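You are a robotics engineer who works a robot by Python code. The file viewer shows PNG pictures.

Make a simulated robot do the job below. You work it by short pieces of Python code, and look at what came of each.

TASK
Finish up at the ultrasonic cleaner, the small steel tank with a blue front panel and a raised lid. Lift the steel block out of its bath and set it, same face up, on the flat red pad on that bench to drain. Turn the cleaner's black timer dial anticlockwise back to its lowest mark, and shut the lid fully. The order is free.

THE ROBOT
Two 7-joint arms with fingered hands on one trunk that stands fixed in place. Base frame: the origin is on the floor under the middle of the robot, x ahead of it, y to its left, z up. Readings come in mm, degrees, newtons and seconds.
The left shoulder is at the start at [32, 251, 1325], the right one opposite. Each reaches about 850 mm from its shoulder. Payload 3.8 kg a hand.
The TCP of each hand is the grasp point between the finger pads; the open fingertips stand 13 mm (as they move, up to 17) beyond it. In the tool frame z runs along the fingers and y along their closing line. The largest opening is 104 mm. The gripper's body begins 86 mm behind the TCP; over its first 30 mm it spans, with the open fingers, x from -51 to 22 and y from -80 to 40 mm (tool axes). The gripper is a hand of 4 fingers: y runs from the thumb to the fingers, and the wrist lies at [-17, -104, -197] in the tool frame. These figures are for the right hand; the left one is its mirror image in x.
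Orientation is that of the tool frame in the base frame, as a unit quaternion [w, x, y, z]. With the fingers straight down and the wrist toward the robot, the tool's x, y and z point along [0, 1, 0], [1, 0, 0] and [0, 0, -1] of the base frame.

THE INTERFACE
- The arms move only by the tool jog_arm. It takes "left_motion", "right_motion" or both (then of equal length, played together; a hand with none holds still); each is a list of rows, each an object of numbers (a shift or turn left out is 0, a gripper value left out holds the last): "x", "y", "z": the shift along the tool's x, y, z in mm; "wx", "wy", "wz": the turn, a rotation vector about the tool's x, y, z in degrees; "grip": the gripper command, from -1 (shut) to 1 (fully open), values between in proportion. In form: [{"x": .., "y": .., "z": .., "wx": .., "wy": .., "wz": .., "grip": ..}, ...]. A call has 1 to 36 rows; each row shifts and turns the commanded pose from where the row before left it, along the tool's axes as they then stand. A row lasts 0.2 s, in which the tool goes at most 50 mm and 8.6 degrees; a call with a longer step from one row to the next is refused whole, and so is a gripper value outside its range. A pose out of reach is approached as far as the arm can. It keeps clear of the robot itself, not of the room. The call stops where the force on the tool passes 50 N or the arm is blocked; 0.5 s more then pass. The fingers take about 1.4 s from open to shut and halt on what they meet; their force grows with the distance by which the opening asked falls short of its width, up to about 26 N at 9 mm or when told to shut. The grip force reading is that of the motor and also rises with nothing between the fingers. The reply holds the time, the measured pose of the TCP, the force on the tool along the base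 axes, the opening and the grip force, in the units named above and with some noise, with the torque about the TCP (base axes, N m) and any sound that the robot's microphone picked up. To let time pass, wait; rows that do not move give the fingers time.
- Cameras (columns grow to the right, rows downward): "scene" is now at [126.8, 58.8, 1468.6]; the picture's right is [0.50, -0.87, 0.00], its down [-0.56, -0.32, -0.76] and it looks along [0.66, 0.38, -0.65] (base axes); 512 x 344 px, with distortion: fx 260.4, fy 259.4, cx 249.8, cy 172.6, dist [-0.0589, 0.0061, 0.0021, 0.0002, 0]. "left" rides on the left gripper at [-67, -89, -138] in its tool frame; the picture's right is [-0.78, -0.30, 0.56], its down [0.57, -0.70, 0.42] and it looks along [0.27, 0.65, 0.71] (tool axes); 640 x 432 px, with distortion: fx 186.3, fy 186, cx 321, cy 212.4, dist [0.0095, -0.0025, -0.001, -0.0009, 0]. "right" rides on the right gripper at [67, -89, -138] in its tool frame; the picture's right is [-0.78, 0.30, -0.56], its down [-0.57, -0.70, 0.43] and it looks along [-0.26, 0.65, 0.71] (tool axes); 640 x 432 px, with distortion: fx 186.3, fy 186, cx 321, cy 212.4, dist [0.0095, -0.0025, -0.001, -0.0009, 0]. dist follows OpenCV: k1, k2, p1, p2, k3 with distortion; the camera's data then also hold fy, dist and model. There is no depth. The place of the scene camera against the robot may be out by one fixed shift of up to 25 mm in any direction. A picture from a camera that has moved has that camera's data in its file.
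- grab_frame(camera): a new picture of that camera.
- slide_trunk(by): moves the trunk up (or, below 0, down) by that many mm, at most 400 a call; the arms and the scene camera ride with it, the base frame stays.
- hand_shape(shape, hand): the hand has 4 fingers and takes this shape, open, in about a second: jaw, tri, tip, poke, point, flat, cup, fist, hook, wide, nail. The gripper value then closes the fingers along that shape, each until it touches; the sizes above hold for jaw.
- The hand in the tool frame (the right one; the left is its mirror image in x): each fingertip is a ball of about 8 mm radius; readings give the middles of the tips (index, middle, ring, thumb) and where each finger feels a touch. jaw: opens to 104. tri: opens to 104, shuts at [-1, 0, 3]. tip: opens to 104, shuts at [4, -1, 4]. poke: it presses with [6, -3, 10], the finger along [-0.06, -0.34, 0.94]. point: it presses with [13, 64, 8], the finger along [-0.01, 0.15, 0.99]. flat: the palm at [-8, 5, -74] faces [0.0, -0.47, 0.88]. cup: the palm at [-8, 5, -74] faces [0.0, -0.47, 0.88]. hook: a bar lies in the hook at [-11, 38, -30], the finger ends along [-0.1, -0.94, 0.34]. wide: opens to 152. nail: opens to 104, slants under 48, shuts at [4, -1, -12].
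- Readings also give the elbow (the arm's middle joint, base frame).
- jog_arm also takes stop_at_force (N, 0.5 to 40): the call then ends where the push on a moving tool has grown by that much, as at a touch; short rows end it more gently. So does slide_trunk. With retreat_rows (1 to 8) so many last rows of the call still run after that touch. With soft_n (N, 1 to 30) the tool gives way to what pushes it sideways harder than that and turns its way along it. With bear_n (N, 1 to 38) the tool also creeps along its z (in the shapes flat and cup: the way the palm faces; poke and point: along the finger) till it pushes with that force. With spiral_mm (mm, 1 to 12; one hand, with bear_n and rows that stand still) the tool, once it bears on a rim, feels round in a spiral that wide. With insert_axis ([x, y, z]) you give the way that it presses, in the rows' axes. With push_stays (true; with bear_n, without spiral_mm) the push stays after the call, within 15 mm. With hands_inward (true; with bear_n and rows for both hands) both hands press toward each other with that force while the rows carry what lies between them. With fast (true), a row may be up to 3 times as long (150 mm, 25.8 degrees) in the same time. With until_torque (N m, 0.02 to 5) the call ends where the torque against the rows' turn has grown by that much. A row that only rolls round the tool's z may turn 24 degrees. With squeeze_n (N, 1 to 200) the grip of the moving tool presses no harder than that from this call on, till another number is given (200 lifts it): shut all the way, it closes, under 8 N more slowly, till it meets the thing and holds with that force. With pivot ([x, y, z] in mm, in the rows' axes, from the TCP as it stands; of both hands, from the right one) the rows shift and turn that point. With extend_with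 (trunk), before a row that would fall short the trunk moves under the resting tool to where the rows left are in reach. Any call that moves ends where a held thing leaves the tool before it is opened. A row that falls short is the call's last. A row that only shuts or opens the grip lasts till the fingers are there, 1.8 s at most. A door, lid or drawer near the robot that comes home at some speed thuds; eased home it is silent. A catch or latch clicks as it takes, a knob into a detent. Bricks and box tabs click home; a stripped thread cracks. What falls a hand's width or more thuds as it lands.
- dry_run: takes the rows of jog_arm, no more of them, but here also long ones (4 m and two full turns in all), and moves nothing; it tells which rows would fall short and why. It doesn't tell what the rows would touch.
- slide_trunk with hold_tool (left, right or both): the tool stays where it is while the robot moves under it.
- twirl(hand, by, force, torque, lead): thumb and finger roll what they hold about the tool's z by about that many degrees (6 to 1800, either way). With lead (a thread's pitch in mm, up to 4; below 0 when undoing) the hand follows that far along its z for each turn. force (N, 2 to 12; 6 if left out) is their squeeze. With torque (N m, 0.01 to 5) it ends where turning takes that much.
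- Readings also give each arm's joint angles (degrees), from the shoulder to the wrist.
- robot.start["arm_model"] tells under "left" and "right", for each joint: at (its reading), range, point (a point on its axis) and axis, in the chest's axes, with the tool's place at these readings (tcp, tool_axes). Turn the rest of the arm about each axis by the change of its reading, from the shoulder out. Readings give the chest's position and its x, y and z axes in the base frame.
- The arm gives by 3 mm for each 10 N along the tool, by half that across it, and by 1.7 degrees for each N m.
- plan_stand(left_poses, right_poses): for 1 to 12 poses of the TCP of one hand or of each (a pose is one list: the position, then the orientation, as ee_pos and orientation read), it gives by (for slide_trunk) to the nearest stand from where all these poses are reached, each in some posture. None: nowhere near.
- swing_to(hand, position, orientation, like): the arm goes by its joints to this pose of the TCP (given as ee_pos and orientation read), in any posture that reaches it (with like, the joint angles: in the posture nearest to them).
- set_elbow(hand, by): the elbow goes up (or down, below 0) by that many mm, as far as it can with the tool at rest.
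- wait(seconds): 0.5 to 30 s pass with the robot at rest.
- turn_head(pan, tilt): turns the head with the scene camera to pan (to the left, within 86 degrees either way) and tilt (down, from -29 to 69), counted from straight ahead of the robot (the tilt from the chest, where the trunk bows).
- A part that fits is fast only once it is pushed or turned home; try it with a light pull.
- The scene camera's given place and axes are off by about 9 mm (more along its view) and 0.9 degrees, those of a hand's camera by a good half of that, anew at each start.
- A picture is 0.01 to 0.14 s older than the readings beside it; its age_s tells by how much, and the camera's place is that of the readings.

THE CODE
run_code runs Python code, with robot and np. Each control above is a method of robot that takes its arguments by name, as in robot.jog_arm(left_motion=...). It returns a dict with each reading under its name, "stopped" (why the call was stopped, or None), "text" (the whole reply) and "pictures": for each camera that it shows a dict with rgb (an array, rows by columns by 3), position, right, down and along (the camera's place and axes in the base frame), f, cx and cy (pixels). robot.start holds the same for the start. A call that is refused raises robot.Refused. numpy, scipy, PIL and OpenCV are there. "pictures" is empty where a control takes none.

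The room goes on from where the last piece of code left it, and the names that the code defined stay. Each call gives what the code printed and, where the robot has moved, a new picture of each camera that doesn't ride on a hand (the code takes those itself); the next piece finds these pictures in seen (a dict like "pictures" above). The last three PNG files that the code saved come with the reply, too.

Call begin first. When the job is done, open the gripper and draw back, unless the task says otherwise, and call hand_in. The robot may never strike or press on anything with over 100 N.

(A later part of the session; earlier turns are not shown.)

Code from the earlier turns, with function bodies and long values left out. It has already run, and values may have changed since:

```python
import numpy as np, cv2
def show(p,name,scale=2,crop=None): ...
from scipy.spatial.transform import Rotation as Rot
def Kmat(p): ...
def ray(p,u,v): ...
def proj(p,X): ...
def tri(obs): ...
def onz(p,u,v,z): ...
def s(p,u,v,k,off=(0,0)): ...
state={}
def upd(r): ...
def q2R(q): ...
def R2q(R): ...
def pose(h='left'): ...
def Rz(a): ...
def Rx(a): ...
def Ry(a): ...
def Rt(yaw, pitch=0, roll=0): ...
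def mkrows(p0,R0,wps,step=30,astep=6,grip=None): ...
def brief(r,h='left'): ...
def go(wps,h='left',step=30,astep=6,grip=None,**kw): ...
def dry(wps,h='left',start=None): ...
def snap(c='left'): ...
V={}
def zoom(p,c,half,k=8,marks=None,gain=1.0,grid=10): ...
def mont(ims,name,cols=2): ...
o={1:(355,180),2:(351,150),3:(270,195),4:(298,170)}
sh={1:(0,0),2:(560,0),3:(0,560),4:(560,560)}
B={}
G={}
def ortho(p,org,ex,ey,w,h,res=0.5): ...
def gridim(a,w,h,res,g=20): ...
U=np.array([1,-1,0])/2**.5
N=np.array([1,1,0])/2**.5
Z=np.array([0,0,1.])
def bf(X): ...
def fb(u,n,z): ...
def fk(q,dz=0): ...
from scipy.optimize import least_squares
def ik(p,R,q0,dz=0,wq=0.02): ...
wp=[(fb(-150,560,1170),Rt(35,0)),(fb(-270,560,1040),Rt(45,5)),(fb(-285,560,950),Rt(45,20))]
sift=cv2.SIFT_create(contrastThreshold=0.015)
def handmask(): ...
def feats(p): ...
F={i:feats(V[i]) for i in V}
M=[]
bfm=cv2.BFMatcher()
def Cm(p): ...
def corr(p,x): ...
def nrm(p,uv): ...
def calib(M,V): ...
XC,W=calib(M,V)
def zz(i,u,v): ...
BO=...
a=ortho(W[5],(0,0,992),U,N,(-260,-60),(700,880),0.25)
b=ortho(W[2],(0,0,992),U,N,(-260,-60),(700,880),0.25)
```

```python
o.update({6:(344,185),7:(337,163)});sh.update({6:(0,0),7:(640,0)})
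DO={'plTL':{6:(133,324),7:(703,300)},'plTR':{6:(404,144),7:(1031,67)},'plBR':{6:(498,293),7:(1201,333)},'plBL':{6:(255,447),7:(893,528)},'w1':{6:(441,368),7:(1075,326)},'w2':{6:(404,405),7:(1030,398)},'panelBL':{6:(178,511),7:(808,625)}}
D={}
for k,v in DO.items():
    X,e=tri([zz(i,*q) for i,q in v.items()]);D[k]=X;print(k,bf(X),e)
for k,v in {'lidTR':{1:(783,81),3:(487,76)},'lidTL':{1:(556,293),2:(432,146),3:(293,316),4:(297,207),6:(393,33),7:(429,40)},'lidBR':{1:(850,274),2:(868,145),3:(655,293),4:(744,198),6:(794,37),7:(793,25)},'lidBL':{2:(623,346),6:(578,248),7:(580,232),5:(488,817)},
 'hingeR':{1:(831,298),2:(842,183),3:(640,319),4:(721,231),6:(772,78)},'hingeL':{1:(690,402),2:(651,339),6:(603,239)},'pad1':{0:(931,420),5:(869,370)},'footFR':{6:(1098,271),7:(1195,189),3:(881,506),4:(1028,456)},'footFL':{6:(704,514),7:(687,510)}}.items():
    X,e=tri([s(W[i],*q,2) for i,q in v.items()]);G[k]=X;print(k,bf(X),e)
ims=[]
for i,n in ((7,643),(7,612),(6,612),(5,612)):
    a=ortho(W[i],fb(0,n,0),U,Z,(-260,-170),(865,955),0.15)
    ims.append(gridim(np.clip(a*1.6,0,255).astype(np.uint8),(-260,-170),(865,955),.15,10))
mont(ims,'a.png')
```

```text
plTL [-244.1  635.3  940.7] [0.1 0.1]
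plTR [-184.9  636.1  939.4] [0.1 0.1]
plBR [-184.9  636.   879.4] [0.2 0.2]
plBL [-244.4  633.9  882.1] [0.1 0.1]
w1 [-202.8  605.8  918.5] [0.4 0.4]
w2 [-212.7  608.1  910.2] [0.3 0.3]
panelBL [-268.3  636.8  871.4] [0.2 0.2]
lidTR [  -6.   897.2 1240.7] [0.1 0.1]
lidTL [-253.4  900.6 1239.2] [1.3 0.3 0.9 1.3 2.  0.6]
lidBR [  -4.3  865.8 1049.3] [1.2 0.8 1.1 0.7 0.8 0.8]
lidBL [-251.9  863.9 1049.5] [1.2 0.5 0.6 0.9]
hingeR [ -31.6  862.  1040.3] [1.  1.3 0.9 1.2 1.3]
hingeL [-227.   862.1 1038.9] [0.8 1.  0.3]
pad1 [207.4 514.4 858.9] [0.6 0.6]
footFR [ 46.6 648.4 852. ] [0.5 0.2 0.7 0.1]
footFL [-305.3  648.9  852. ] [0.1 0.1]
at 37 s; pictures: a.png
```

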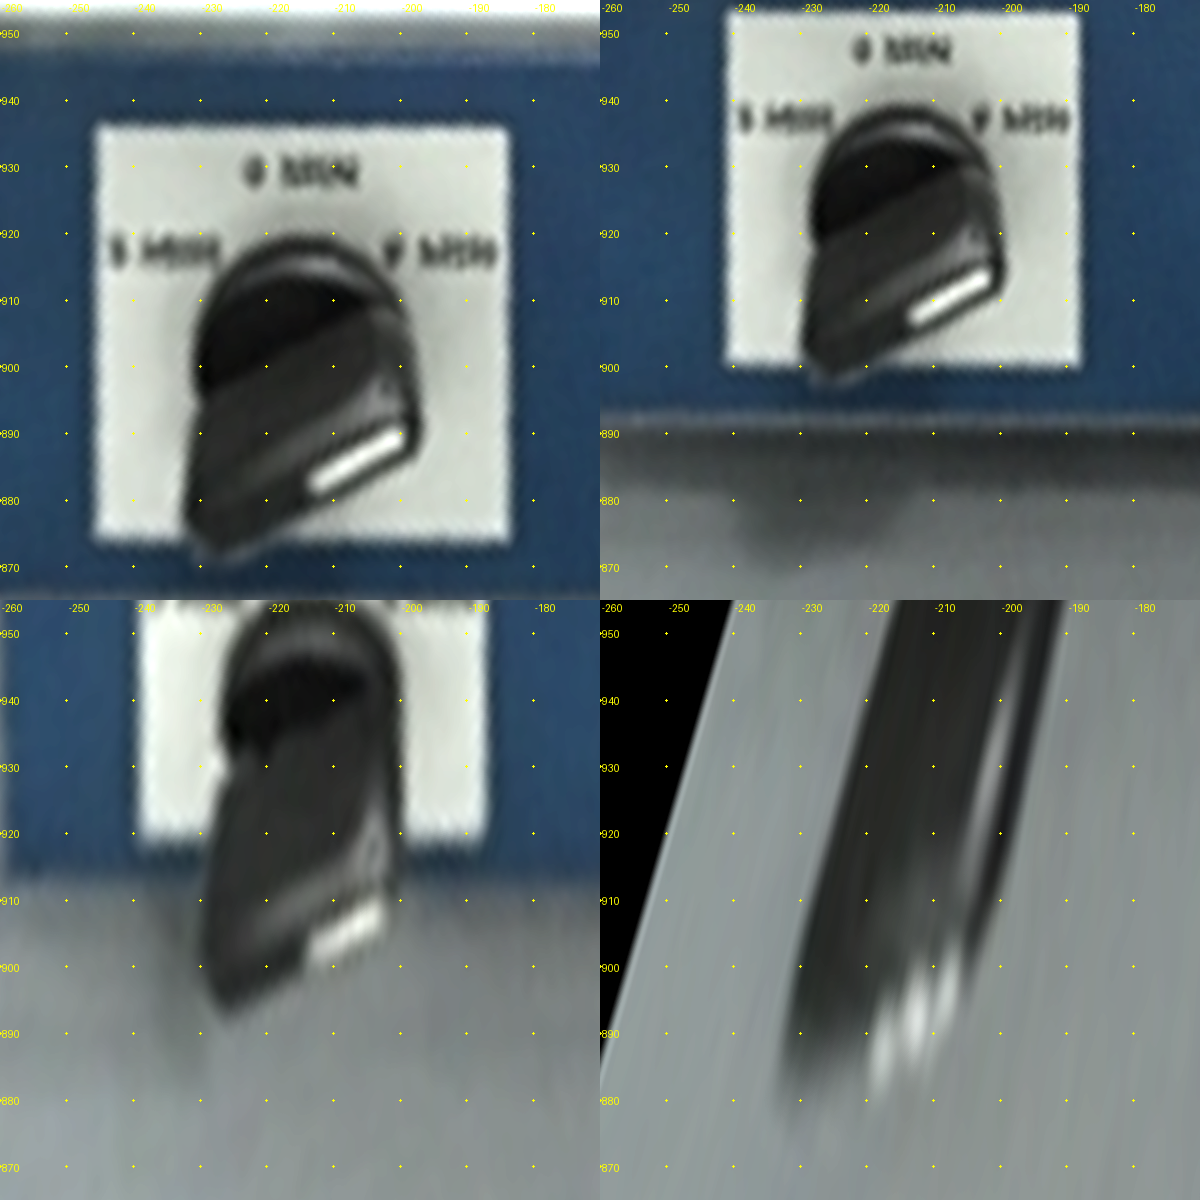

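```python
ZB=850
SPH=[((-8,22,4),9),((10,22,4),9),((0,-22,3),9),((-10,45,-30),12),((11,45,-30),12),((0,-35,-25),11),((0,-48,-55),16),((33,15,-40),11),((30,-7,-53),10)]
for x in (-8,33):
    for yz in ((22,-75),(-15,-100),(-50,-125)): SPH.append(((x,*yz),19))
SPH+=[((17,-72,-155),42),((17,-104,-197),52),((-67,-89,-138),27)]
SP=np.array([a for a,b in SPH],float);SR=np.array([b for a,b in SPH],float)
def boxd(Pb,lo,hi):
    d=np.maximum(np.maximum(np.array(lo)-Pb,Pb-np.array(hi)),0);return np.linalg.norm(d,axis=1)
BOX=[((-400,380,0),(900,1100,ZB)),((-280,637,0),(20,900,958)),((-250,668,0),(-12,865,1038)),((-1500,380,0),(-420,1100,885))]
def clear(p,R,q=None,dz=0,skip=3):
    Pw=p+SP[skip:]@R.T;rr=SR[skip:]
    if q is not None:
        pts=fk(q,dz)[2];fa=np.linspace(pts[3],pts[5],5);Pw=np.r_[Pw,fa];rr=np.r_[rr,[62,55,55,50,50]]
    Pb=bf(Pw);return min((boxd(Pb,lo,hi)-rr).min() for lo,hi in BOX)
DC=fb(-214.7,615,908)
def dialR(th,side,al,be):
    # th: wing angle clockwise from up as seen from the front; side=+1 fingers on left when wing is upright
    y=-U*side;z=N;x=np.cross(y,z);R0=np.stack([x,y,z],1)
    R0=Rot.from_rotvec(-U*np.radians(al)).as_matrix()@R0@Rx(be)
    return Rot.from_rotvec(N*np.radians(th)).as_matrix()@R0
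print(bf(dialR(0,1,20,0)[:,2]*100), bf(dialR(60,1,0,0)[:,1]*100), bf(dialR(0,1,0,10)@SP[-2]))
for side in (1,-1):
  for al in (0,15,30,45,60):
    for be in (-15,0,15,25):
        print(side,al,be,np.array([clear(DC,dialR(th,side,al,be)) for th in (60,30,0,-30,-60,-70)]).round())
```

```text
[  0.   94.  -34.2] [-50.    0.   86.6] [  68.2 -212.1  -17. ]
1 0 -15 [-52. -52. -11.  10.  10.   9.]
1 0 0 [-52. -52. -11.  -1.   2.  -0.]
1 0 15 [-45. -33. -11. -10. -13. -10.]
1 0 25 [-12. -14. -11. -15. -19. -19.]
1 15 -15 [-52. -47.  26.  26.  15.  12.]
1 15 0 [-52. -16.  25.  17.   6.   3.]
1 15 15 [-17.  16.  24.   6.  -4.  -4.]
1 15 25 [ 15.  15.  15.  -1. -14. -15.]
1 30 -15 [-52. -12.  24.  24.  20.  16.]
1 30 0 [-42.  27.  31.  28.  10.   6.]
1 30 15 [10. 20. 20. 20.  1. -2.]
1 30 25 [12. 12. 12. 12. -5. -9.]
1 45 -15 [-52.  20.  22.  22.  22.  20.]
1 45 0 [-20.  24.  24.  24.  14.   8.]
1 45 15 [15. 15. 15. 15.  4. -1.]
1 45 25 [ 9.  9.  9.  9. -1. -5.]
1 60 -15 [-52.  -8.  19.  19.  19.  19.]
1 60 0 [-3. 16. 16. 16. 16. 11.]
1 60 15 [10. 10. 10. 10.  6.  1.]
1 60 25 [ 6.  5.  5.  5.  0. -4.]
-1 0 -15 [ 10.  19. -27. -52. -52. -52.]
-1 0 0 [  2.  15. -27. -31. -52. -52.]
-1 0 15 [ -3.  -2. -27. -27. -28. -35.]
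-1 0 25 [-10. -16. -27. -27. -22. -13.]
-1 15 -15 [ 16.  26.  -5. -27. -52. -52.]
-1 15 0 [  6.  22.   2. -27. -50. -52.]
-1 15 15 [ -1.  16.   7. -15. -25. -25.]
-1 15 25 [-4. 13.  8.  0.  0.  2.]
-1 30 -15 [ 21.  24.  24. -27. -52. -52.]
-1 30 0 [ 10.  29.  29.  -4. -27. -52.]
-1 30 15 [ 2. 20. 20. 20. -2. -9.]
-1 30 25 [-3. 12. 12. 12. 12. 12.]
-1 45 -15 [ 18.  18.  18.  -3. -51. -52.]
-1 45 0 [ 14.  16.  16.  16. -28. -40.]
-1 45 15 [ 4. 12. 12. 13. 12. -5.]
-1 45 25 [-1.  8.  8.  8.  8.  9.]
-1 60 -15 [  4.   4.   4.   4. -52. -45.]
-1 60 0 [  2.   2.   2.   3. -30. -51.]
-1 60 15 [-0. -0. -0.  0. -0. -8.]
-1 60 25 [-3. -3. -3. -2. -3. -3.]
at 37 s; pictures: none, as the robot has not moved
```

```python
import time
q0=np.array(state['left_joint angles'])
for nm,side,al,be,ths in [('a',1,35,15,(60,30,0)),('b',-1,30,-8,(60,30,0)),('c',1,25,-8,(0,-30,-60))]:
    for dz in (0,100):
        q=q0.copy()
        for th in ths:
            R=dialR(th,side,al,be);q,e=ik(DC,R,q,dz)
            print(nm,dz,th,q.round(),round(e,1),fk(q,dz)[2][3].round(),round(clear(DC,R,q,dz)))
```

```text
a 0 60 [-17.  11.  10.  93. -83. -78. 129.] 0.0 [ -42.  317. 1017.] 18
a 0 30 [-21.   9.  17. 107. -60. -69. 134.] 0.0 [ -65.  307. 1021.] 18
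a 0 0 [-26.   9.  26. 115. -31. -60. 140.] 0.0 [ -93.  311. 1031.] 18
a 100 60 [ -7.  15.  -2.  64. -81. -83. 150.] 0.1 [  10.  335. 1113.] 18
a 100 30 [-16.  15.   6.  83. -63. -70. 157.] 0.0 [ -39.  338. 1121.] 18
a 100 0 [-24.  16.  14.  94. -41. -54. 165.] 0.0 [ -80.  347. 1136.] 18
b 0 60 [-49.  67.  11. 118.  10. -54. -46.] 0.0 [ -45.  550. 1228.] 16
b 0 30 [-63.  55.  27. 113.  15. -16. -44.] 0.0 [-116.  522. 1226.] 28
b 0 0 [-60.  51.  23.  97.  20.  22. -34.] 0.0 [-130.  507. 1208.] 28
b 100 60 [-30.  49.  -4. 100.   1. -45. -57.] 0.0 [ -57.  494. 1230.] 16
b 100 30 [-42.  48.   8.  94.  10.  -8. -49.] 0.0 [ -96.  493. 1251.] 28
b 100 0 [-38.  47.   4.  75.  14.  32. -36.] 0.0 [ -90.  485. 1237.] 28
c 0 0 [ -8.  -8.  31. 101. -73. -62. 153.] 0.1 [   2.  219. 1004.] 29
c 0 -30 [-11.  -7.  36. 114. -36. -63. 148.] 0.0 [ -18.  229. 1005.] 29
c 0 -60 [-15.  -3.  46. 118.   2. -64. 147.] 0.0 [ -43.  253. 1009.] 14
c 100 0 [ 16. -21.  70.  76.  57.  32.   4.] 0.0 [ 116.  161. 1126.] 29
c 100 -30 [  0. -16.  52.  93. 133.  38. -32.] 0.0 [  41.  184. 1108.] 29
c 100 -60 [-32.  44.  -6.  97. 162.  49.  55.] 14.5 [ -76.  473. 1216.] 14
at 37 s; pictures: none, as the robot has not moved
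```

```python
BC=fb(-158.5,791,0);RB=Rt(5.7,4)
GP=BC+RB@np.array([-1.5,-2,0]);GP[2]=986.5
wp=[(fb(-270,560,1040),Rt(45,5)),(fb(-220,600,1120),Rt(30,0)),(GP+[-12,-12,110],RB)]
dry(wp+[(GP,RB)])
dry(wp+[(GP,RB),(GP+[-20,-20,120],RB),(fb(50,560,1110),Rt(-10,4)),(fb(300,490,1000),Rt(-20,4)),(fb(300,490,880),Rt(-20,4))])
```

```text
5 every row is in reach
left fingertips at the last pose, as now bent (base frame): [[500.0, 663.0, 986.0], [503.0, 687.0, 986.0], [430.0, 699.0, 1039.0], [385.0, 664.0, 980.0]]
14 every row is in reach
left fingertips at the last pose, as now bent (base frame): [[605.0, 104.0, 880.0], [617.0, 124.0, 881.0], [557.0, 166.0, 934.0], [501.0, 155.0, 875.0]]
at 40 s; pictures: scene
```

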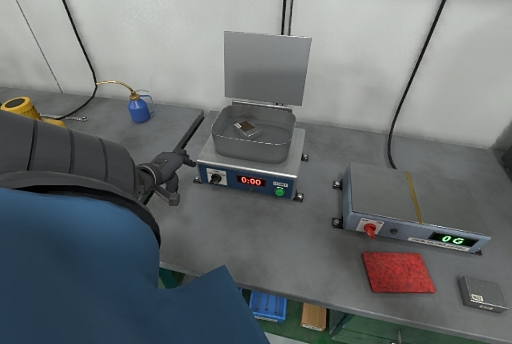

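```python
go(wp[:2],grip=0.38)
go([(fb(50,560,1120),Rt(-10,4)),(fb(180,490,1020),Rt(-10,4))])
V[8]=snap();show(V[8],'a.png')
go([(fb(270,420,1020),Rt(-10,4))])
V[9]=snap();show(V[9],'b.png')
```

```text
t 43.7 stopped None | pos [ 270.   582.8 1119.2] q [0.0, 0.5, 0.866, 0.0] F [-1.0, 0.9, 0.3] M [-0.01, -0.02, -0.02] w 73.7 gf 0.0 
   J [-36.4, 46.7, 66.6, 128.9, 56.6, -89.9, 22.7] elbow [-85.5, 505.0, 1158.7]
    ["left joints allow a turn about the tool's z of: [150.0, -70.0]"]
t 47.4 stopped None | pos [ 470.3  216.2 1021.8] q [0.026, 0.764, 0.644, 0.024] F [1.0, 0.2, 0.4] M [-0.04, 0.02, -0.01] w 73.8 gf 0.1 
   J [-65.7, 134.7, 38.0, 124.4, 28.5, -46.8, 101.6] elbow [257.7, 467.3, 1398.8]
    ["left joints allow a turn about the tool's z of: [100.0, -30.0]"]
t 49.1 stopped None | pos [ 480.6  159.5 1019.5] q [0.027, 0.767, 0.641, 0.023] F [-0.1, 0.1, 1.0] M [-0.03, 0.03, 0.02] w 73.8 gf 0.0 
   J [-67.5, 146.1, 40.7, 121.4, 31.1, -49.4, 108.5] elbow [300.0, 412.5, 1404.8]
    ['left hand out of reach, approached as far as the arm can: row 3 (row 3: joint 1, 2 at its end (1 is at the shoulder); short by 26.0 mm and 0.0 degrees)', "left joints allow a turn about the tool's z of: [40.0, 0.0]"]
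at 49 s; pictures: scene, a.png, b.png
```

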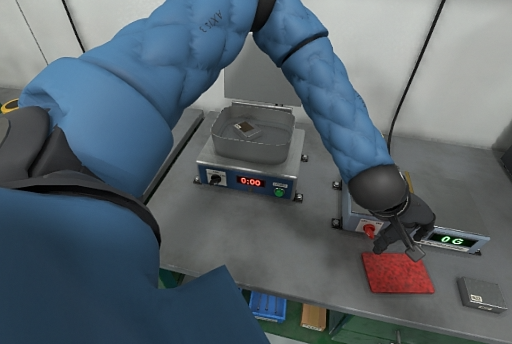

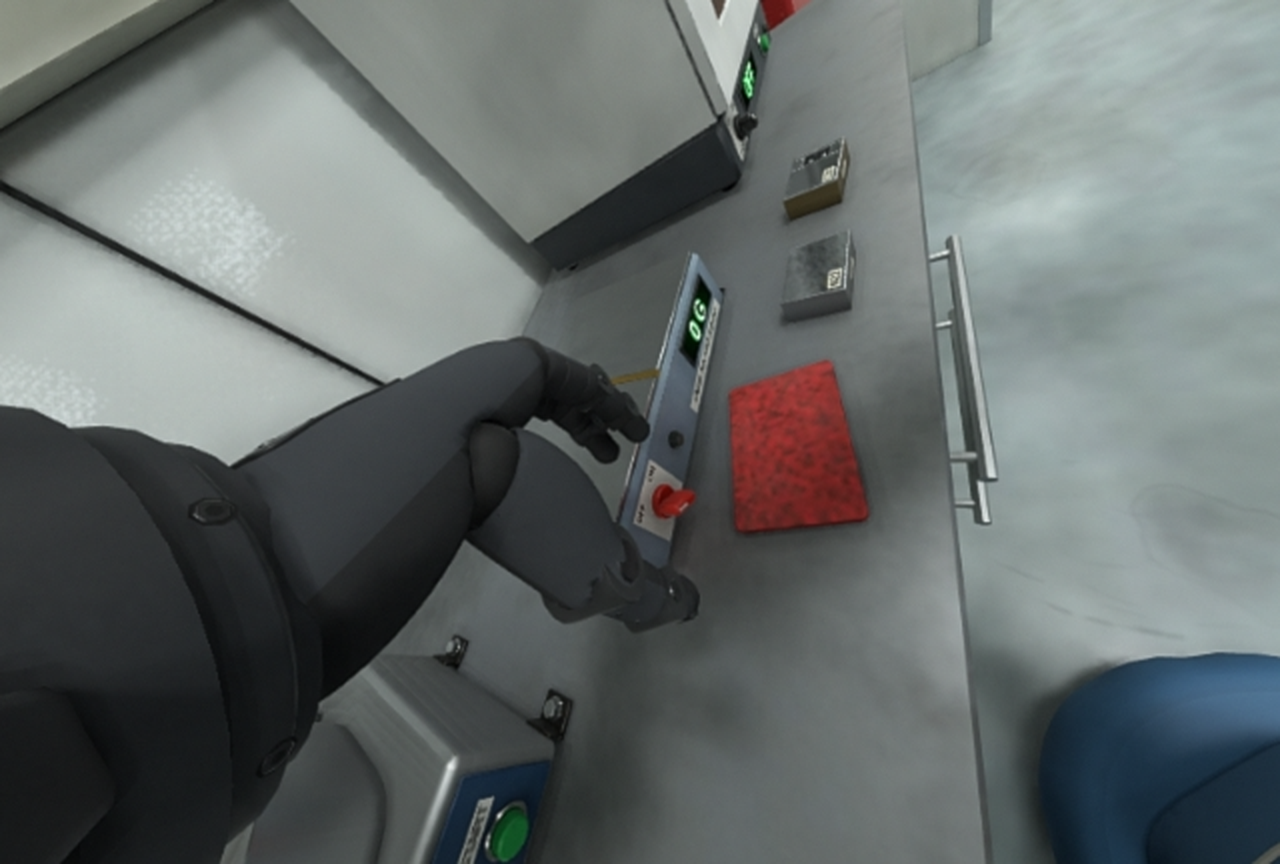

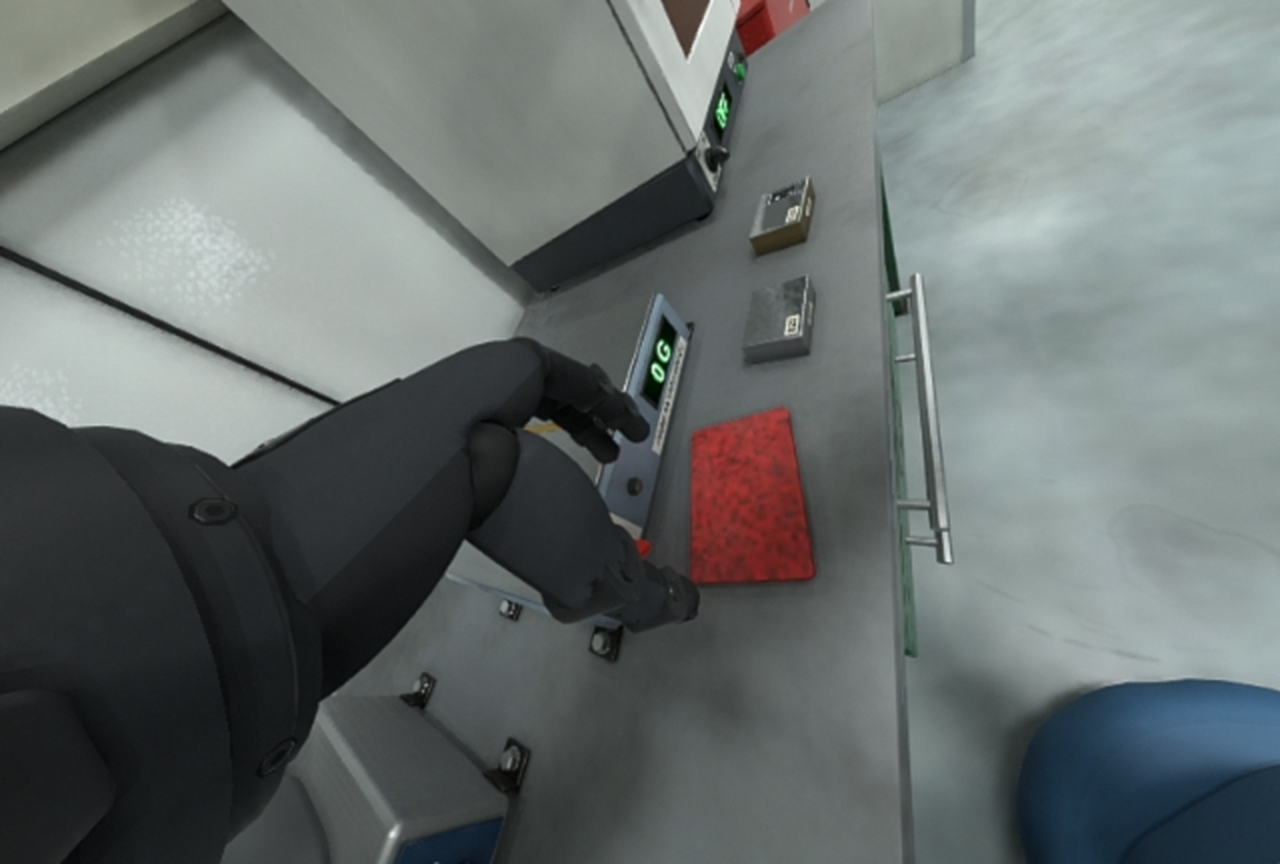

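```python
for i in (8,9): W[i]=corr(V[i],XC)
PD=[]
for k,v in {'pad1':{0:(931,420),5:(869,370),8:(735,531),9:(691,583)},'pad2':{0:(923,337),5:(828,299),8:(729,391),9:(692,434)},'pad3':{0:(1008,320),5:(897,262),8:(832,359),9:(788,406)},'pad4':{0:(1030,412),5:(958,333),8:(868,519),9:(816,579)},'redknob':{0:(907,400),5:(837,354),8:(693,497)}}.items():
    X,e=tri([s(W[i],*q,2) for i,q in v.items()]);G[k]=X;print(k,X,bf(X),e)
PC=np.mean([G['pad%d'%i] for i in (1,2,3,4)],0);print(PC,bf(PC))
go([(fb(150,520,1050),Rt(-5,4))])
r=upd(robot.set_elbow(hand='left',by=-150));brief(r)
```

```text
pad1 [512.4 215.7 856.3] [209.8 514.9 856.3] [0.8 1.4 1.5 0.6]
pad2 [631.1 133.1 860.4] [352.1 540.4 860.4] [1.7 1.9 2.5 1.2]
pad3 [581.6  48.5 855.2] [377.  445.5 855.2] [0.9 0.5 1.1 1. ]
pad4 [456.7 132.9 856.3] [229.  416.9 856.3] [0.4 0.9 0.6 0. ]
redknob [546.6 223.7 883.1] [228.3 544.7 883.1] [2.5 0.5 2.4]
[545.4 132.6 857. ] [292.  479.4 857. ]
t 50.4 stopped None | pos [ 471.2  260.6 1052.9] q [0.03, 0.738, 0.674, 0.021] F [-0.1, -0.4, 0.2] M [0.0, 0.04, 0.01] w 73.8 gf 0.0 
   J [-53.4, 130.1, 29.4, 126.5, 33.7, -42.9, 99.6] elbow [228.2, 486.1, 1429.2]
    ["left joints allow a turn about the tool's z of: [130.0, -70.0]"]
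t 51.4 stopped None | pos [ 471.1  262.1 1053.5] q [0.026, 0.737, 0.675, 0.02] F [0.3, 0.2, 0.8] M [0.02, 0.01, 0.0] w 73.8 gf 0.0 
   J [-65.0, 121.0, 45.9, 126.7, 38.4, -50.4, 85.8] elbow [208.4, 516.0, 1378.6]
    ['left hand out of reach, approached as far as the arm can: row 1']
at 51 s; pictures: scene
```

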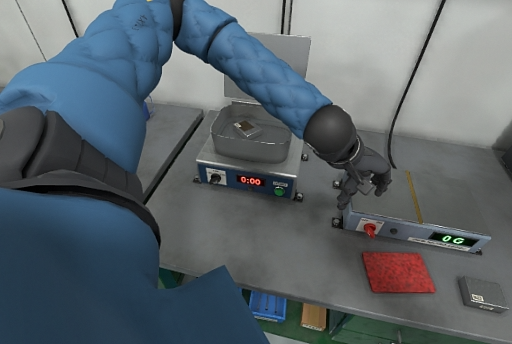

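```python
wp=[(fb(50,600,1110),Rt(0,4)),(fb(-159,720,1110),RB)]
dry(wp)
r=go(wp)
```

```text
5 every row is in reach
left fingertips at the last pose, as now bent (base frame): [[441.0, 614.0, 1108.0], [440.0, 636.0, 1108.0], [383.0, 649.0, 1162.0], [354.0, 616.0, 1103.0]]
t 54.7 stopped None | pos [ 395.2  620.8 1106.3] q [0.028, 0.671, 0.741, 0.025] F [-0.4, 0.2, -0.1] M [0.03, -0.02, 0.05] w 73.8 gf 0.0 
   J [-24.6, 64.6, 45.7, 99.4, 72.2, -68.0, -3.8] elbow [-4.6, 549.7, 1213.2]
    ["left joints allow a turn about the tool's z of: [50.0, -200.0]"]
at 55 s; pictures: scene
```

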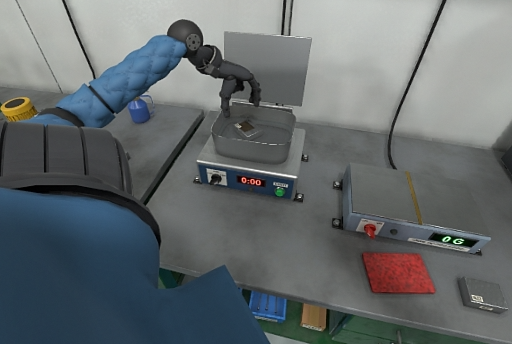

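```python
def settle(t=0.5):
    r=upd(robot.wait(seconds=t));return r
def csnap(): return corr(snap(),XC)
settle()
go([(GP+[-4,-4,75],RB)],step=20,stop_at_force=6)
brief(settle());print(GP)
p=csnap();V[10]=snap()
cor=[fb(*c,994.5) for c in [(-147,744),(-208,794),(-109,788),(-170,838)]]
tips=[GP+RB@np.array(t) for t in state['left_fingertips']]
print(bf(np.array(tips)))
zoom(p,(350,250),90,6,marks=cor+[tips[0],tips[1],tips[3]],gain=1.5,grid=20).save('a.png')
q=snap('scene');zoom(q,(245,115),50,10,gain=1.4).save('b.png')
```

```text
t 59.3 stopped None | pos [ 442.3  662.8 1060.8] q [0.021, 0.671, 0.74, 0.025] F [0.6, 0.4, -0.4] M [0.0, 0.0, 0.0] w 73.8 gf 0.2 
   J [-13.6, 75.2, 20.7, 80.6, 82.2, -51.9, -11.1] elbow [38.2, 565.0, 1248.2]
    ["left joints allow a turn about the tool's z of: [60.0, -160.0]"]
t 59.8 stopped None | pos [ 442.2  662.9 1060.7] q [0.021, 0.671, 0.74, 0.025] F [-0.2, -0.8, -0.1] M [0.03, 0.01, 0.02] w 73.8 gf 0.0 
   J [-13.6, 75.2, 20.7, 80.5, 82.2, -51.9, -11.1] elbow [38.2, 565.0, 1248.2]
[445.4 669.7 986.5]
[[-122.9  814.9  985.5]
 [-138.   829.5  985.2]
 [-188.8  798.3 1039.5]
 [-187.   755.7  980.3]]
zoom origin 260 160 k 6
zoom origin 195 65 k 10
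at 60 s; pictures: scene, a.png, b.png
```

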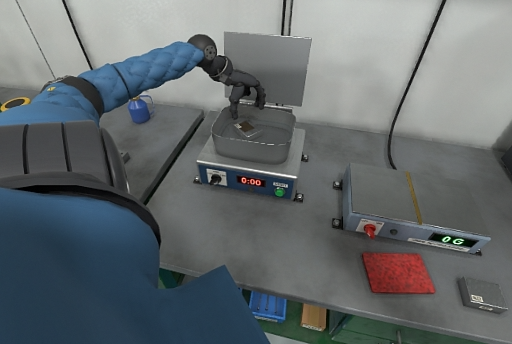

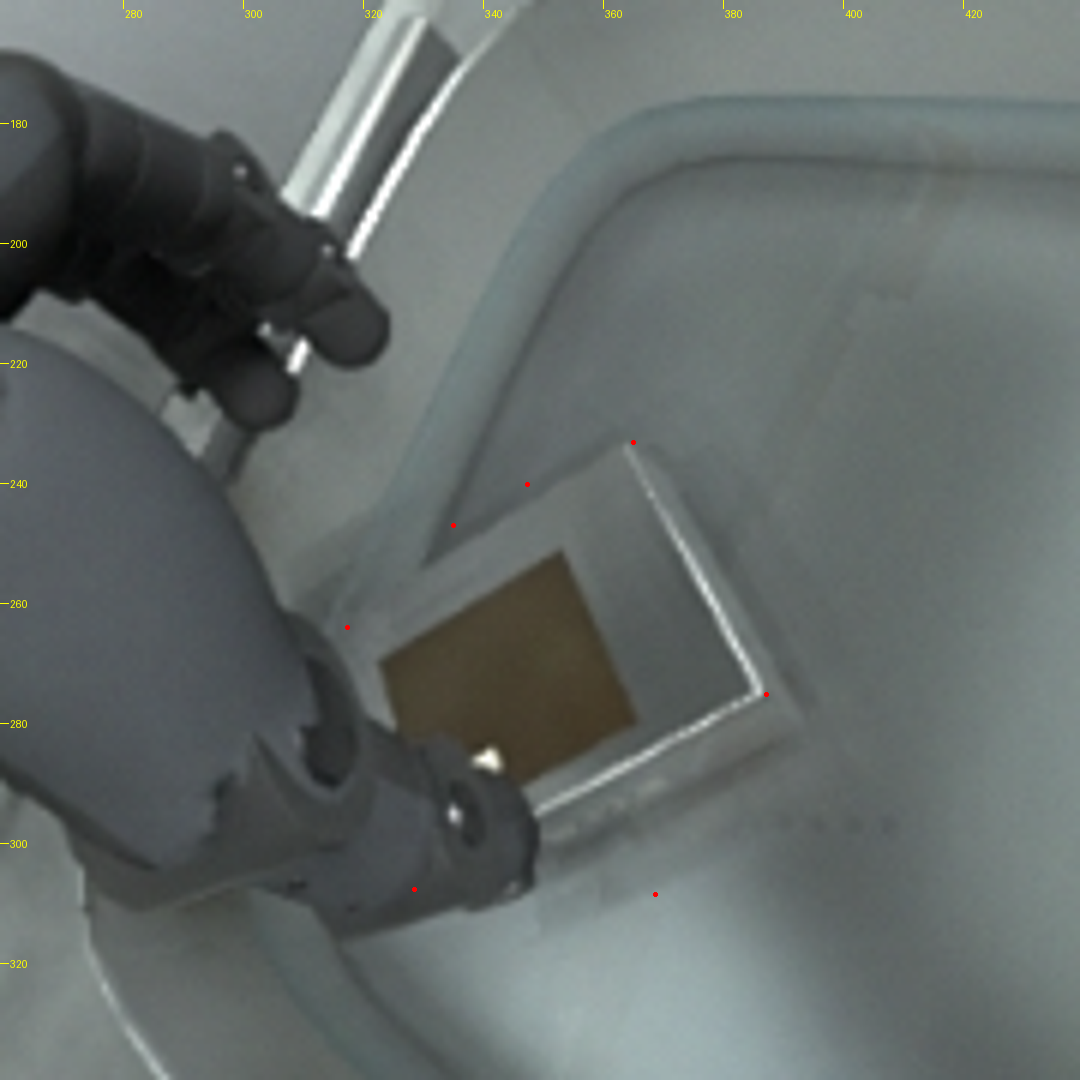

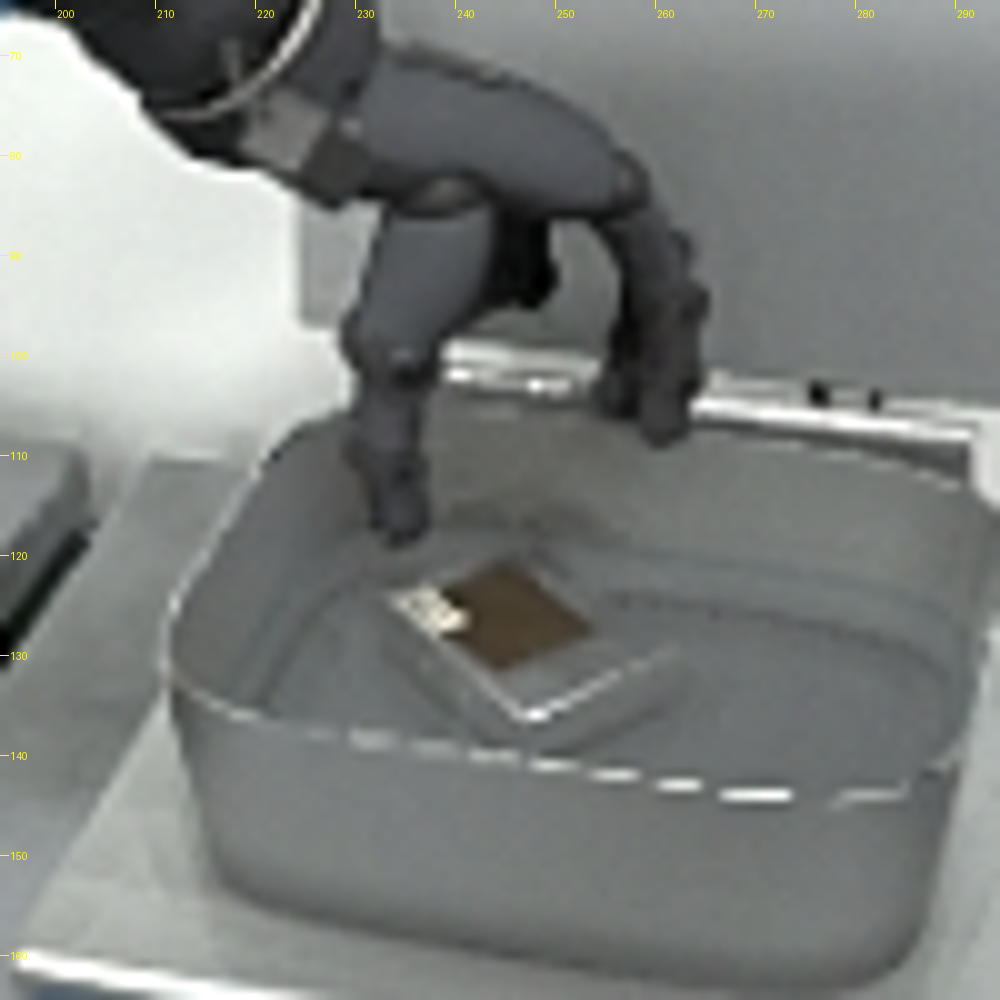

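```python
r=go([(GP+[0,0,30],RB)],step=8,stop_at_force=4)
brief(settle())
if not r['stopped']:
    r=go([(GP,RB)],step=4,stop_at_force=4)
    r=settle();brief(r);print(r['text'])
p=csnap()
zoom(p,(330,250),90,6,marks=cor,gain=1.5,grid=20).save('a.png')
q=snap('scene');zoom(q,(245,115),50,10,gain=1.4).save('b.png')
```

```text
t 62.2 stopped stopped in row 6 (left hand): the force on the tool changed by as much as was asked; the commanded pose now lies on the row's line, as far along as the tool got | pos [ 444.8  672.5 1027.3] q [0.023, 0.672, 0.74, 0.025] F [-1.3, -0.8, -0.2] M [0.03, -0.04, -0.02] w 73.5 gf 0.0 
   J [-8.4, 75.1, 11.1, 76.1, 85.0, -46.8, -14.7] elbow [46.4, 567.8, 1240.2]
    ['left_touch: [-, [16.3, 58.9, -3.5], -, -]', "left joints allow a turn about the tool's z of: [50.0, -150.0]", "stopped in row 6 (left hand): the force on the tool changed by as much as was asked; the commanded pose now lies on the row's line, as far along as the tool got"]
t 62.7 stopped None | pos [ 444.7  672.6 1027.3] q [0.023, 0.672, 0.74, 0.025] F [-1.3, -1.0, 0.8] M [0.01, -0.04, -0.08] w 73.6 gf 0.0 
   J [-8.3, 75.1, 11.0, 76.0, 85.1, -46.9, -14.8] elbow [46.4, 567.8, 1240.2]
    ['left_touch: [-, [15.8, 58.7, -3.9], -, -]']
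zoom origin 240 160 k 6
zoom origin 195 65 k 10
at 63 s; pictures: scene, a.png, b.png
```

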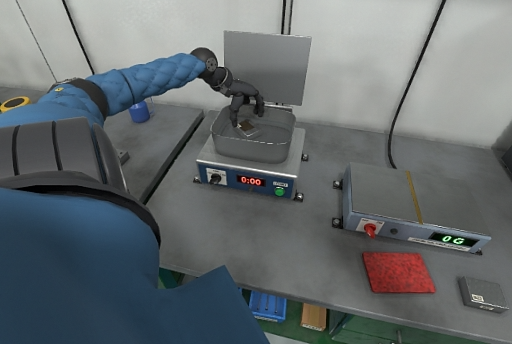

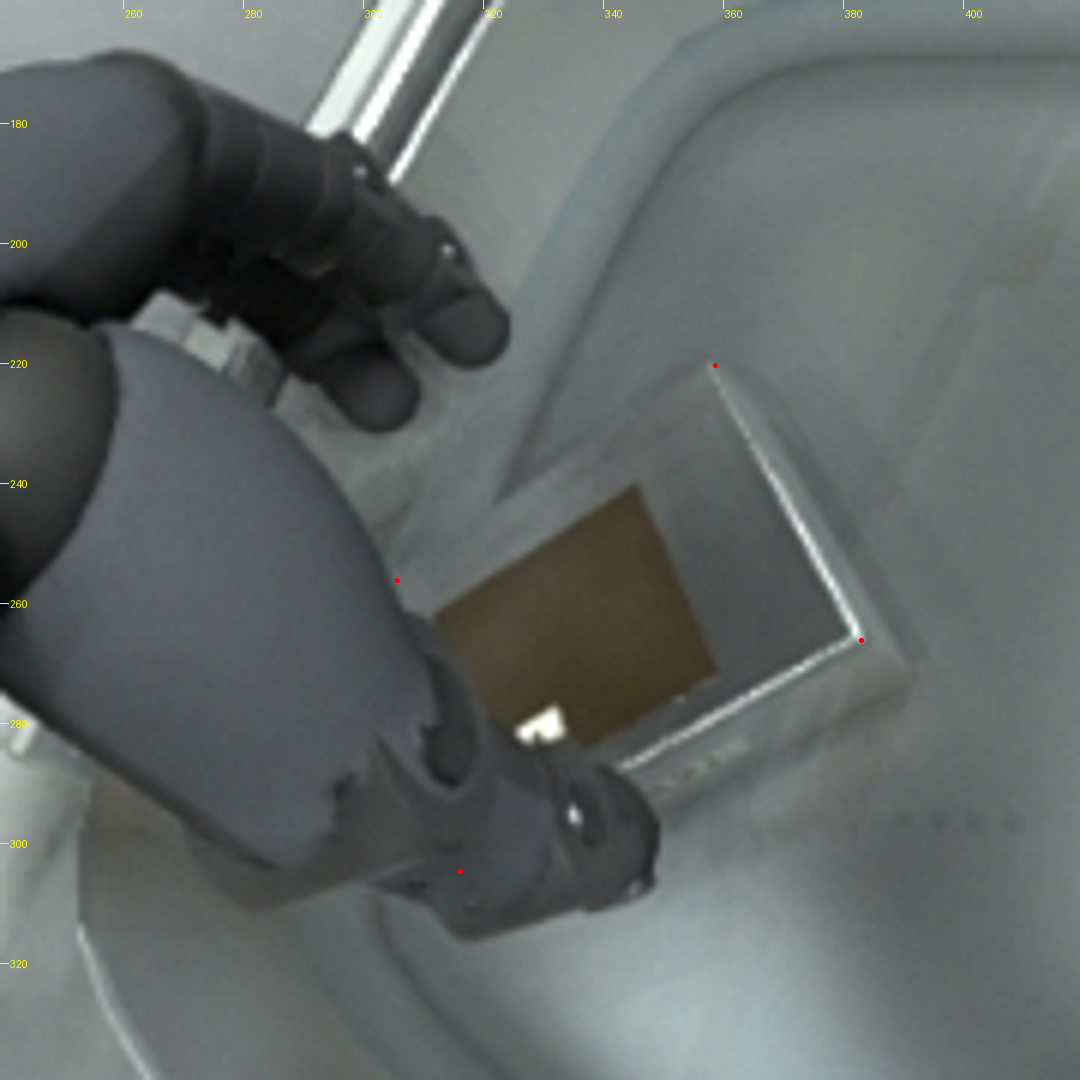

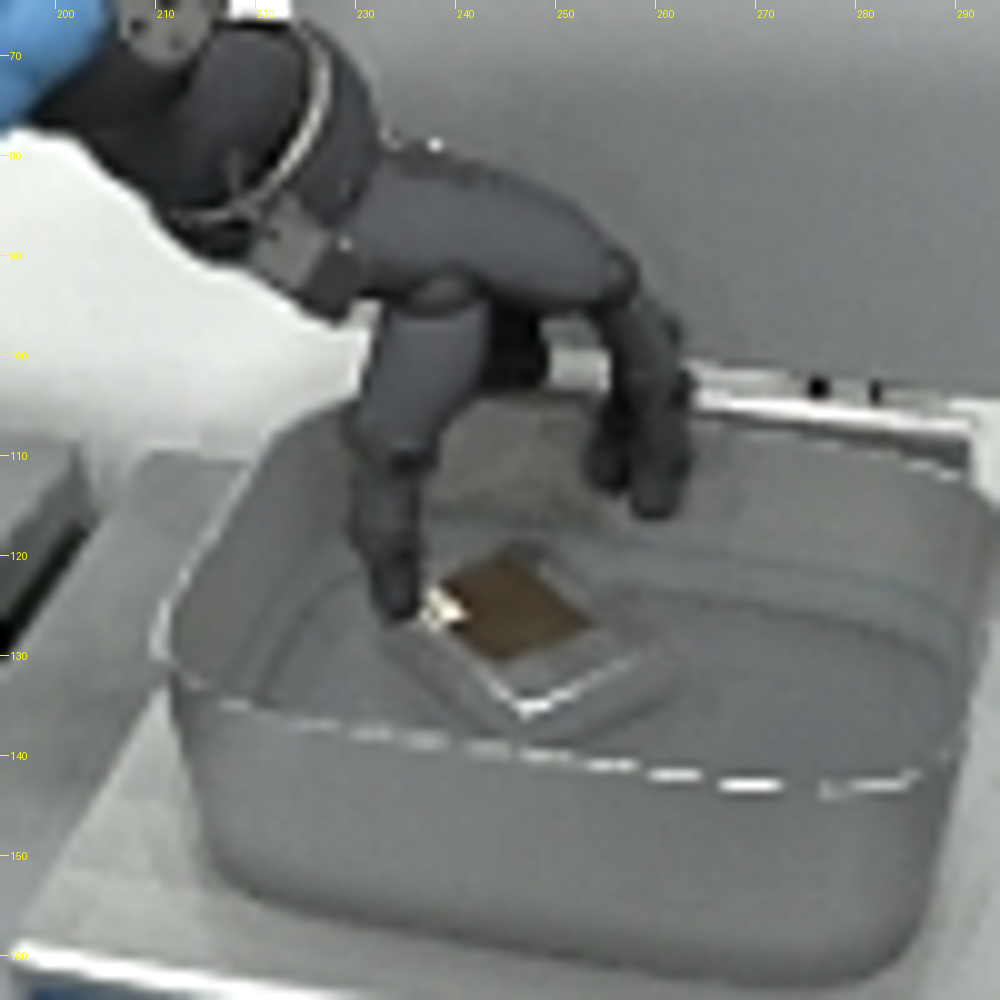

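```python
RB=Rt(4,7)
GP=BC+Rt(5.7)@np.array([-8,-2,0]);GP[2]=987
r=go([(GP+[0,0,42],RB)],step=4)
brief(settle());print(GP)
r=go([(GP+[0,0,20],RB)],step=4,stop_at_force=4)
brief(settle())
```

```text
t 63.7 stopped None | pos [ 444.1  662.4 1026.8] q [0.042, 0.679, 0.732, 0.046] F [-0.1, -0.5, 1.0] M [-0.03, 0.01, -0.01] w 73.9 gf 0.0 
   J [-14.0, 72.5, 17.8, 79.4, 84.0, -44.8, -15.8] elbow [35.5, 559.7, 1230.0]
    ["left joints allow a turn about the tool's z of: [60.0, -160.0]"]
t 64.2 stopped None | pos [ 443.8  662.3 1026.4] q [0.042, 0.679, 0.732, 0.046] F [0.5, 0.8, 0.2] M [0.01, 0.0, 0.0] w 73.9 gf 0.2 
   J [-13.9, 72.5, 17.7, 79.4, 84.0, -44.8, -15.8] elbow [35.5, 559.7, 1230.0]
[446.  663.2 987. ]
t 65.6 stopped None | pos [ 448.3  663.4 1007.8] q [0.041, 0.682, 0.729, 0.044] F [-0.9, 0.6, -0.7] M [0.0, 0.01, 0.0] w 73.9 gf 0.0 
   J [-9.3, 71.3, 12.2, 76.6, 84.9, -43.5, -18.8] elbow [39.1, 558.5, 1221.8]
    ["left joints allow a turn about the tool's z of: [50.0, -160.0]"]
t 66.1 stopped None | pos [ 448.2  663.3 1008.1] q [0.041, 0.682, 0.729, 0.045] F [-0.4, 0.1, -0.5] M [-0.01, -0.02, 0.0] w 73.9 gf 0.1 
   J [-9.4, 71.3, 12.2, 76.6, 84.9, -43.5, -18.8] elbow [39.1, 558.5, 1221.8]
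at 66 s; pictures: scene
```

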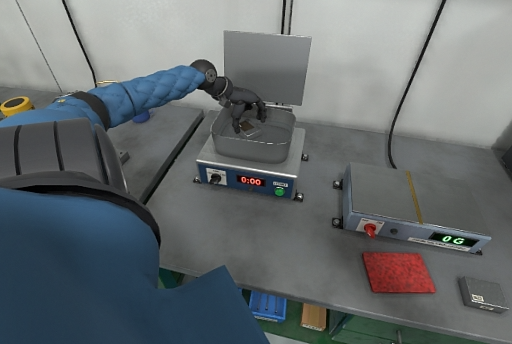

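```python
p0,R0=pose()
r=go([(p0+[-1,0,-20],R0)],step=4,stop_at_force=4)
r=settle();brief(r)
p=csnap()
zoom(p,(330,250),90,6,marks=cor,gain=1.5,grid=20).save('a.png')
q=snap('scene');zoom(q,(245,115),50,10,gain=1.4).save('b.png')
print([bf(pose()[0]+pose()[1]@np.array(t)) for t in state['left_fingertips']])
```

```text
t 67.8 stopped None | pos [448.6 664.7 988. ] q [0.041, 0.682, 0.729, 0.045] F [1.2, -0.7, 0.0] M [0.02, 0.02, 0.02] w 73.9 gf 0.0 
   J [-7.5, 69.2, 9.8, 74.8, 84.5, -42.2, -20.8] elbow [45.7, 555.1, 1213.4]
    ["left joints allow a turn about the tool's z of: [50.0, -160.0]"]
t 68.3 stopped None | pos [448.8 664.6 988.3] q [0.041, 0.682, 0.729, 0.045] F [0.5, 0.8, 0.6] M [-0.02, 0.02, -0.02] w 73.9 gf 0.0 
   J [-7.5, 69.3, 9.8, 74.9, 84.5, -42.2, -20.8] elbow [43.5, 555.3, 1210.5]
zoom origin 240 160 k 6
zoom origin 195 65 k 10
[array([-116.1,  812.5,  989.5]), array([-131.6,  828. ,  990.6]), array([-184.2,  796. , 1040.7]), array([-181.8,  755.7,  979.8])]
at 68 s; pictures: scene, a.png, b.png
```

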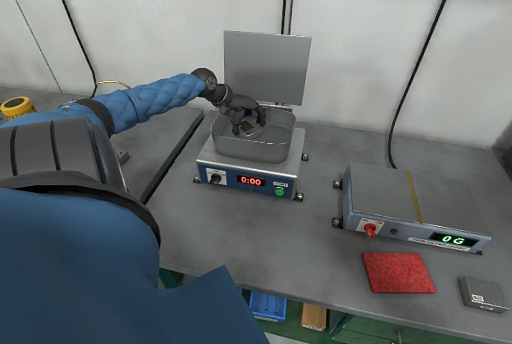

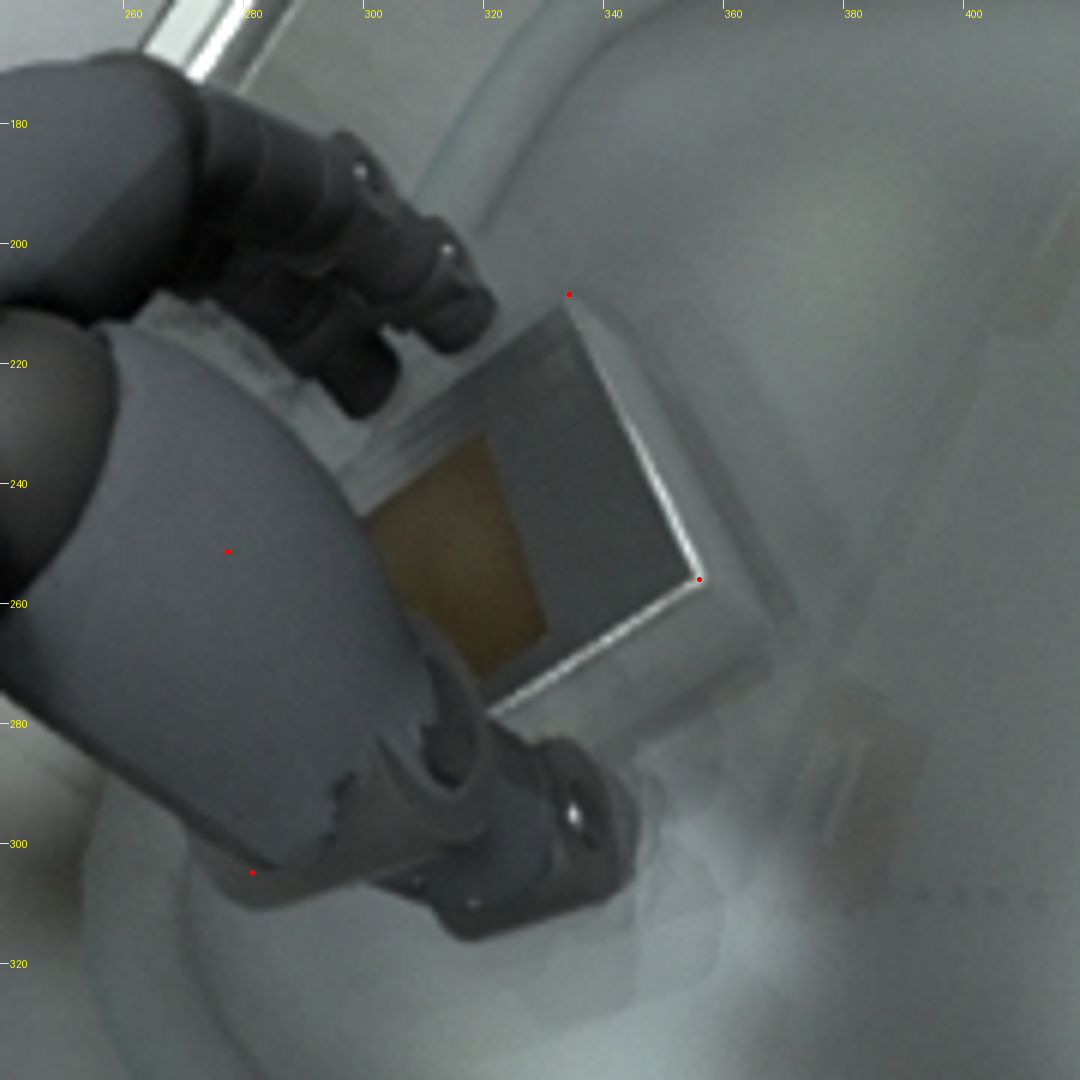

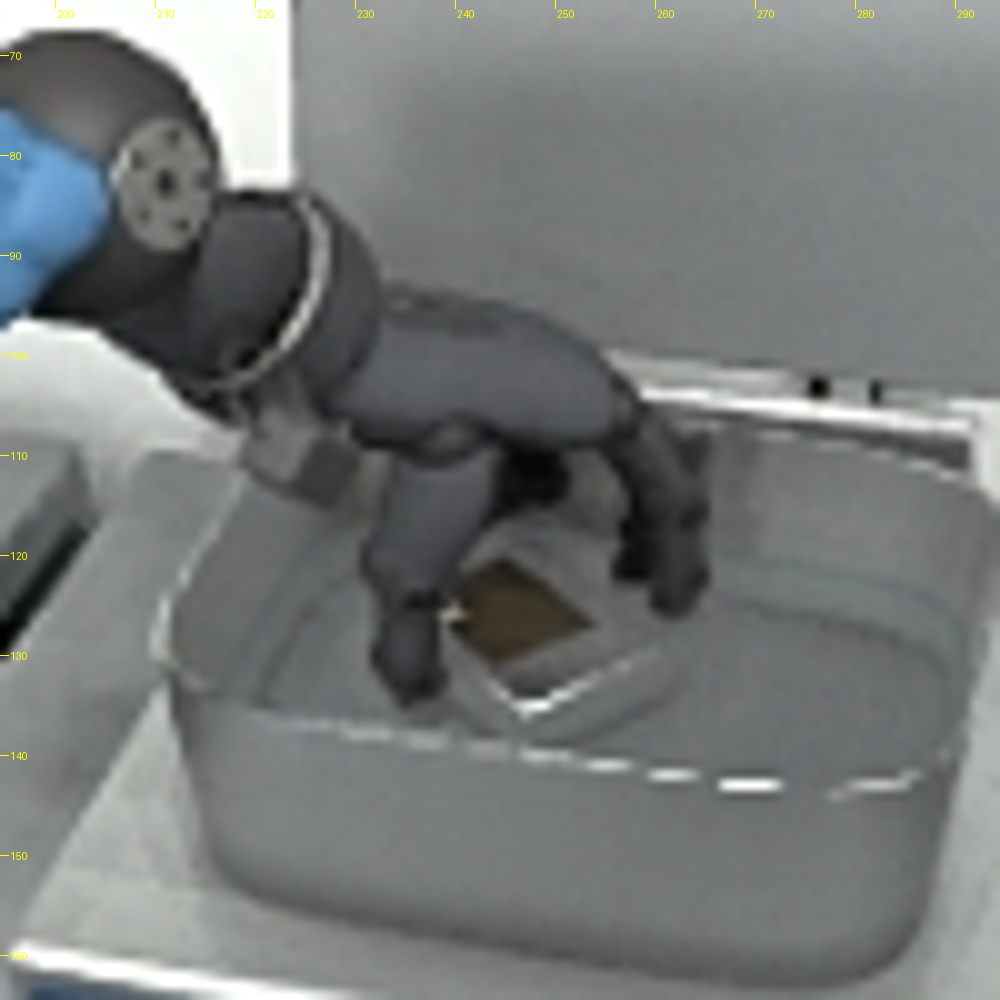

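```python
r=upd(robot.jog_arm(left_motion=[dict(grip=0.26)]));brief(r)
p0,R0=pose()
r=go([(p0+[-1.5,1,-1],Rt(5.7,3))],step=2,astep=1.5,stop_at_force=4)
brief(settle())
p0,R0=pose()
r=go([(p0+[0,0,-4],R0)],step=1,stop_at_force=3)
brief(settle())
print([bf(pose()[0]+pose()[1]@np.array(t)) for t in state['left_fingertips']])
```

```text
t 69.5 stopped None | pos [448.9 664.6 988.4] q [0.041, 0.682, 0.729, 0.046] F [0.2, 0.6, 0.1] M [0.0, -0.01, 0.01] w 64.1 gf 0.0 
   J [-7.5, 69.3, 9.8, 74.9, 84.5, -42.2, -20.8] elbow [43.5, 555.3, 1210.5]
    ["left joints allow a turn about the tool's z of: [50.0, -160.0]"]
t 70.9 stopped stopped in row 3 (left hand): the force on the tool changed by as much as was asked; the commanded pose now lies on the row's line, as far along as the tool got | pos [446.8 664.7 987.3] q [0.02, 0.673, 0.739, 0.024] F [-0.3, -0.7, 0.8] M [-0.01, -0.04, -0.03] w 64.3 gf 0.1 
   J [-3.9, 70.9, 5.3, 74.3, 81.9, -44.5, -16.0] elbow [51.2, 557.8, 1216.5]
    ['left_touch: [-, [16.8, 64.7, -35.2], -, -]', "left joints allow a turn about the tool's z of: [50.0, -150.0]", "stopped in row 3 (left hand): the force on the tool changed by as much as was asked; the commanded pose now lies on the row's line, as far along as the tool got"]
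t 71.4 stopped None | pos [446.9 664.6 987.2] q [0.019, 0.673, 0.739, 0.024] F [-1.1, -0.2, 0.1] M [0.04, -0.01, -0.01] w 64.9 gf 0.1 
   J [-3.9, 71.0, 5.3, 74.4, 81.8, -44.6, -15.8] elbow [51.2, 557.8, 1216.5]
    ['left_touch: [-, [16.6, 65.3, -35.0], -, -]']
t 72.7 stopped stopped in row 4 (left hand): the force on the tool changed by as much as was asked; the commanded pose now lies on the row's line, as far along as the tool got | pos [445.8 664.4 986.6] q [0.019, 0.674, 0.738, 0.025] F [-2.4, -2.8, 0.7] M [0.13, -0.08, -0.11] w 64.6 gf 0.1 
   J [-3.6, 70.7, 5.1, 74.1, 81.9, -44.5, -16.4] elbow [48.0, 556.9, 1216.2]
    ['left_touch: [-, [17.2, 65.2, -35.3], -, -]', "left joints allow a turn about the tool's z of: [50.0, -150.0]", "stopped in row 4 (left hand): the force on the tool changed by as much as was asked; the commanded pose now lies on the row's line, as far along as the tool got"]
t 73.2 stopped None | pos [446.1 664.3 986.7] q [0.02, 0.673, 0.739, 0.026] F [-3.2, -1.9, -0.5] M [0.14, -0.17, -0.08] w 64.3 gf 0.2 
   J [-3.4, 70.7, 4.9, 74.1, 81.8, -44.5, -16.3] elbow [49.7, 555.4, 1215.5]
    ['left_touch: [-, [17.2, 64.6, -36.2], -, -]']
[array([-119.3,  809.8,  985.5]), array([-137.7,  823.3,  985.7]), array([-184.1,  795.2, 1039.9]), array([-179.7,  754.1,  981.6])]
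at 73 s; pictures: scene
```

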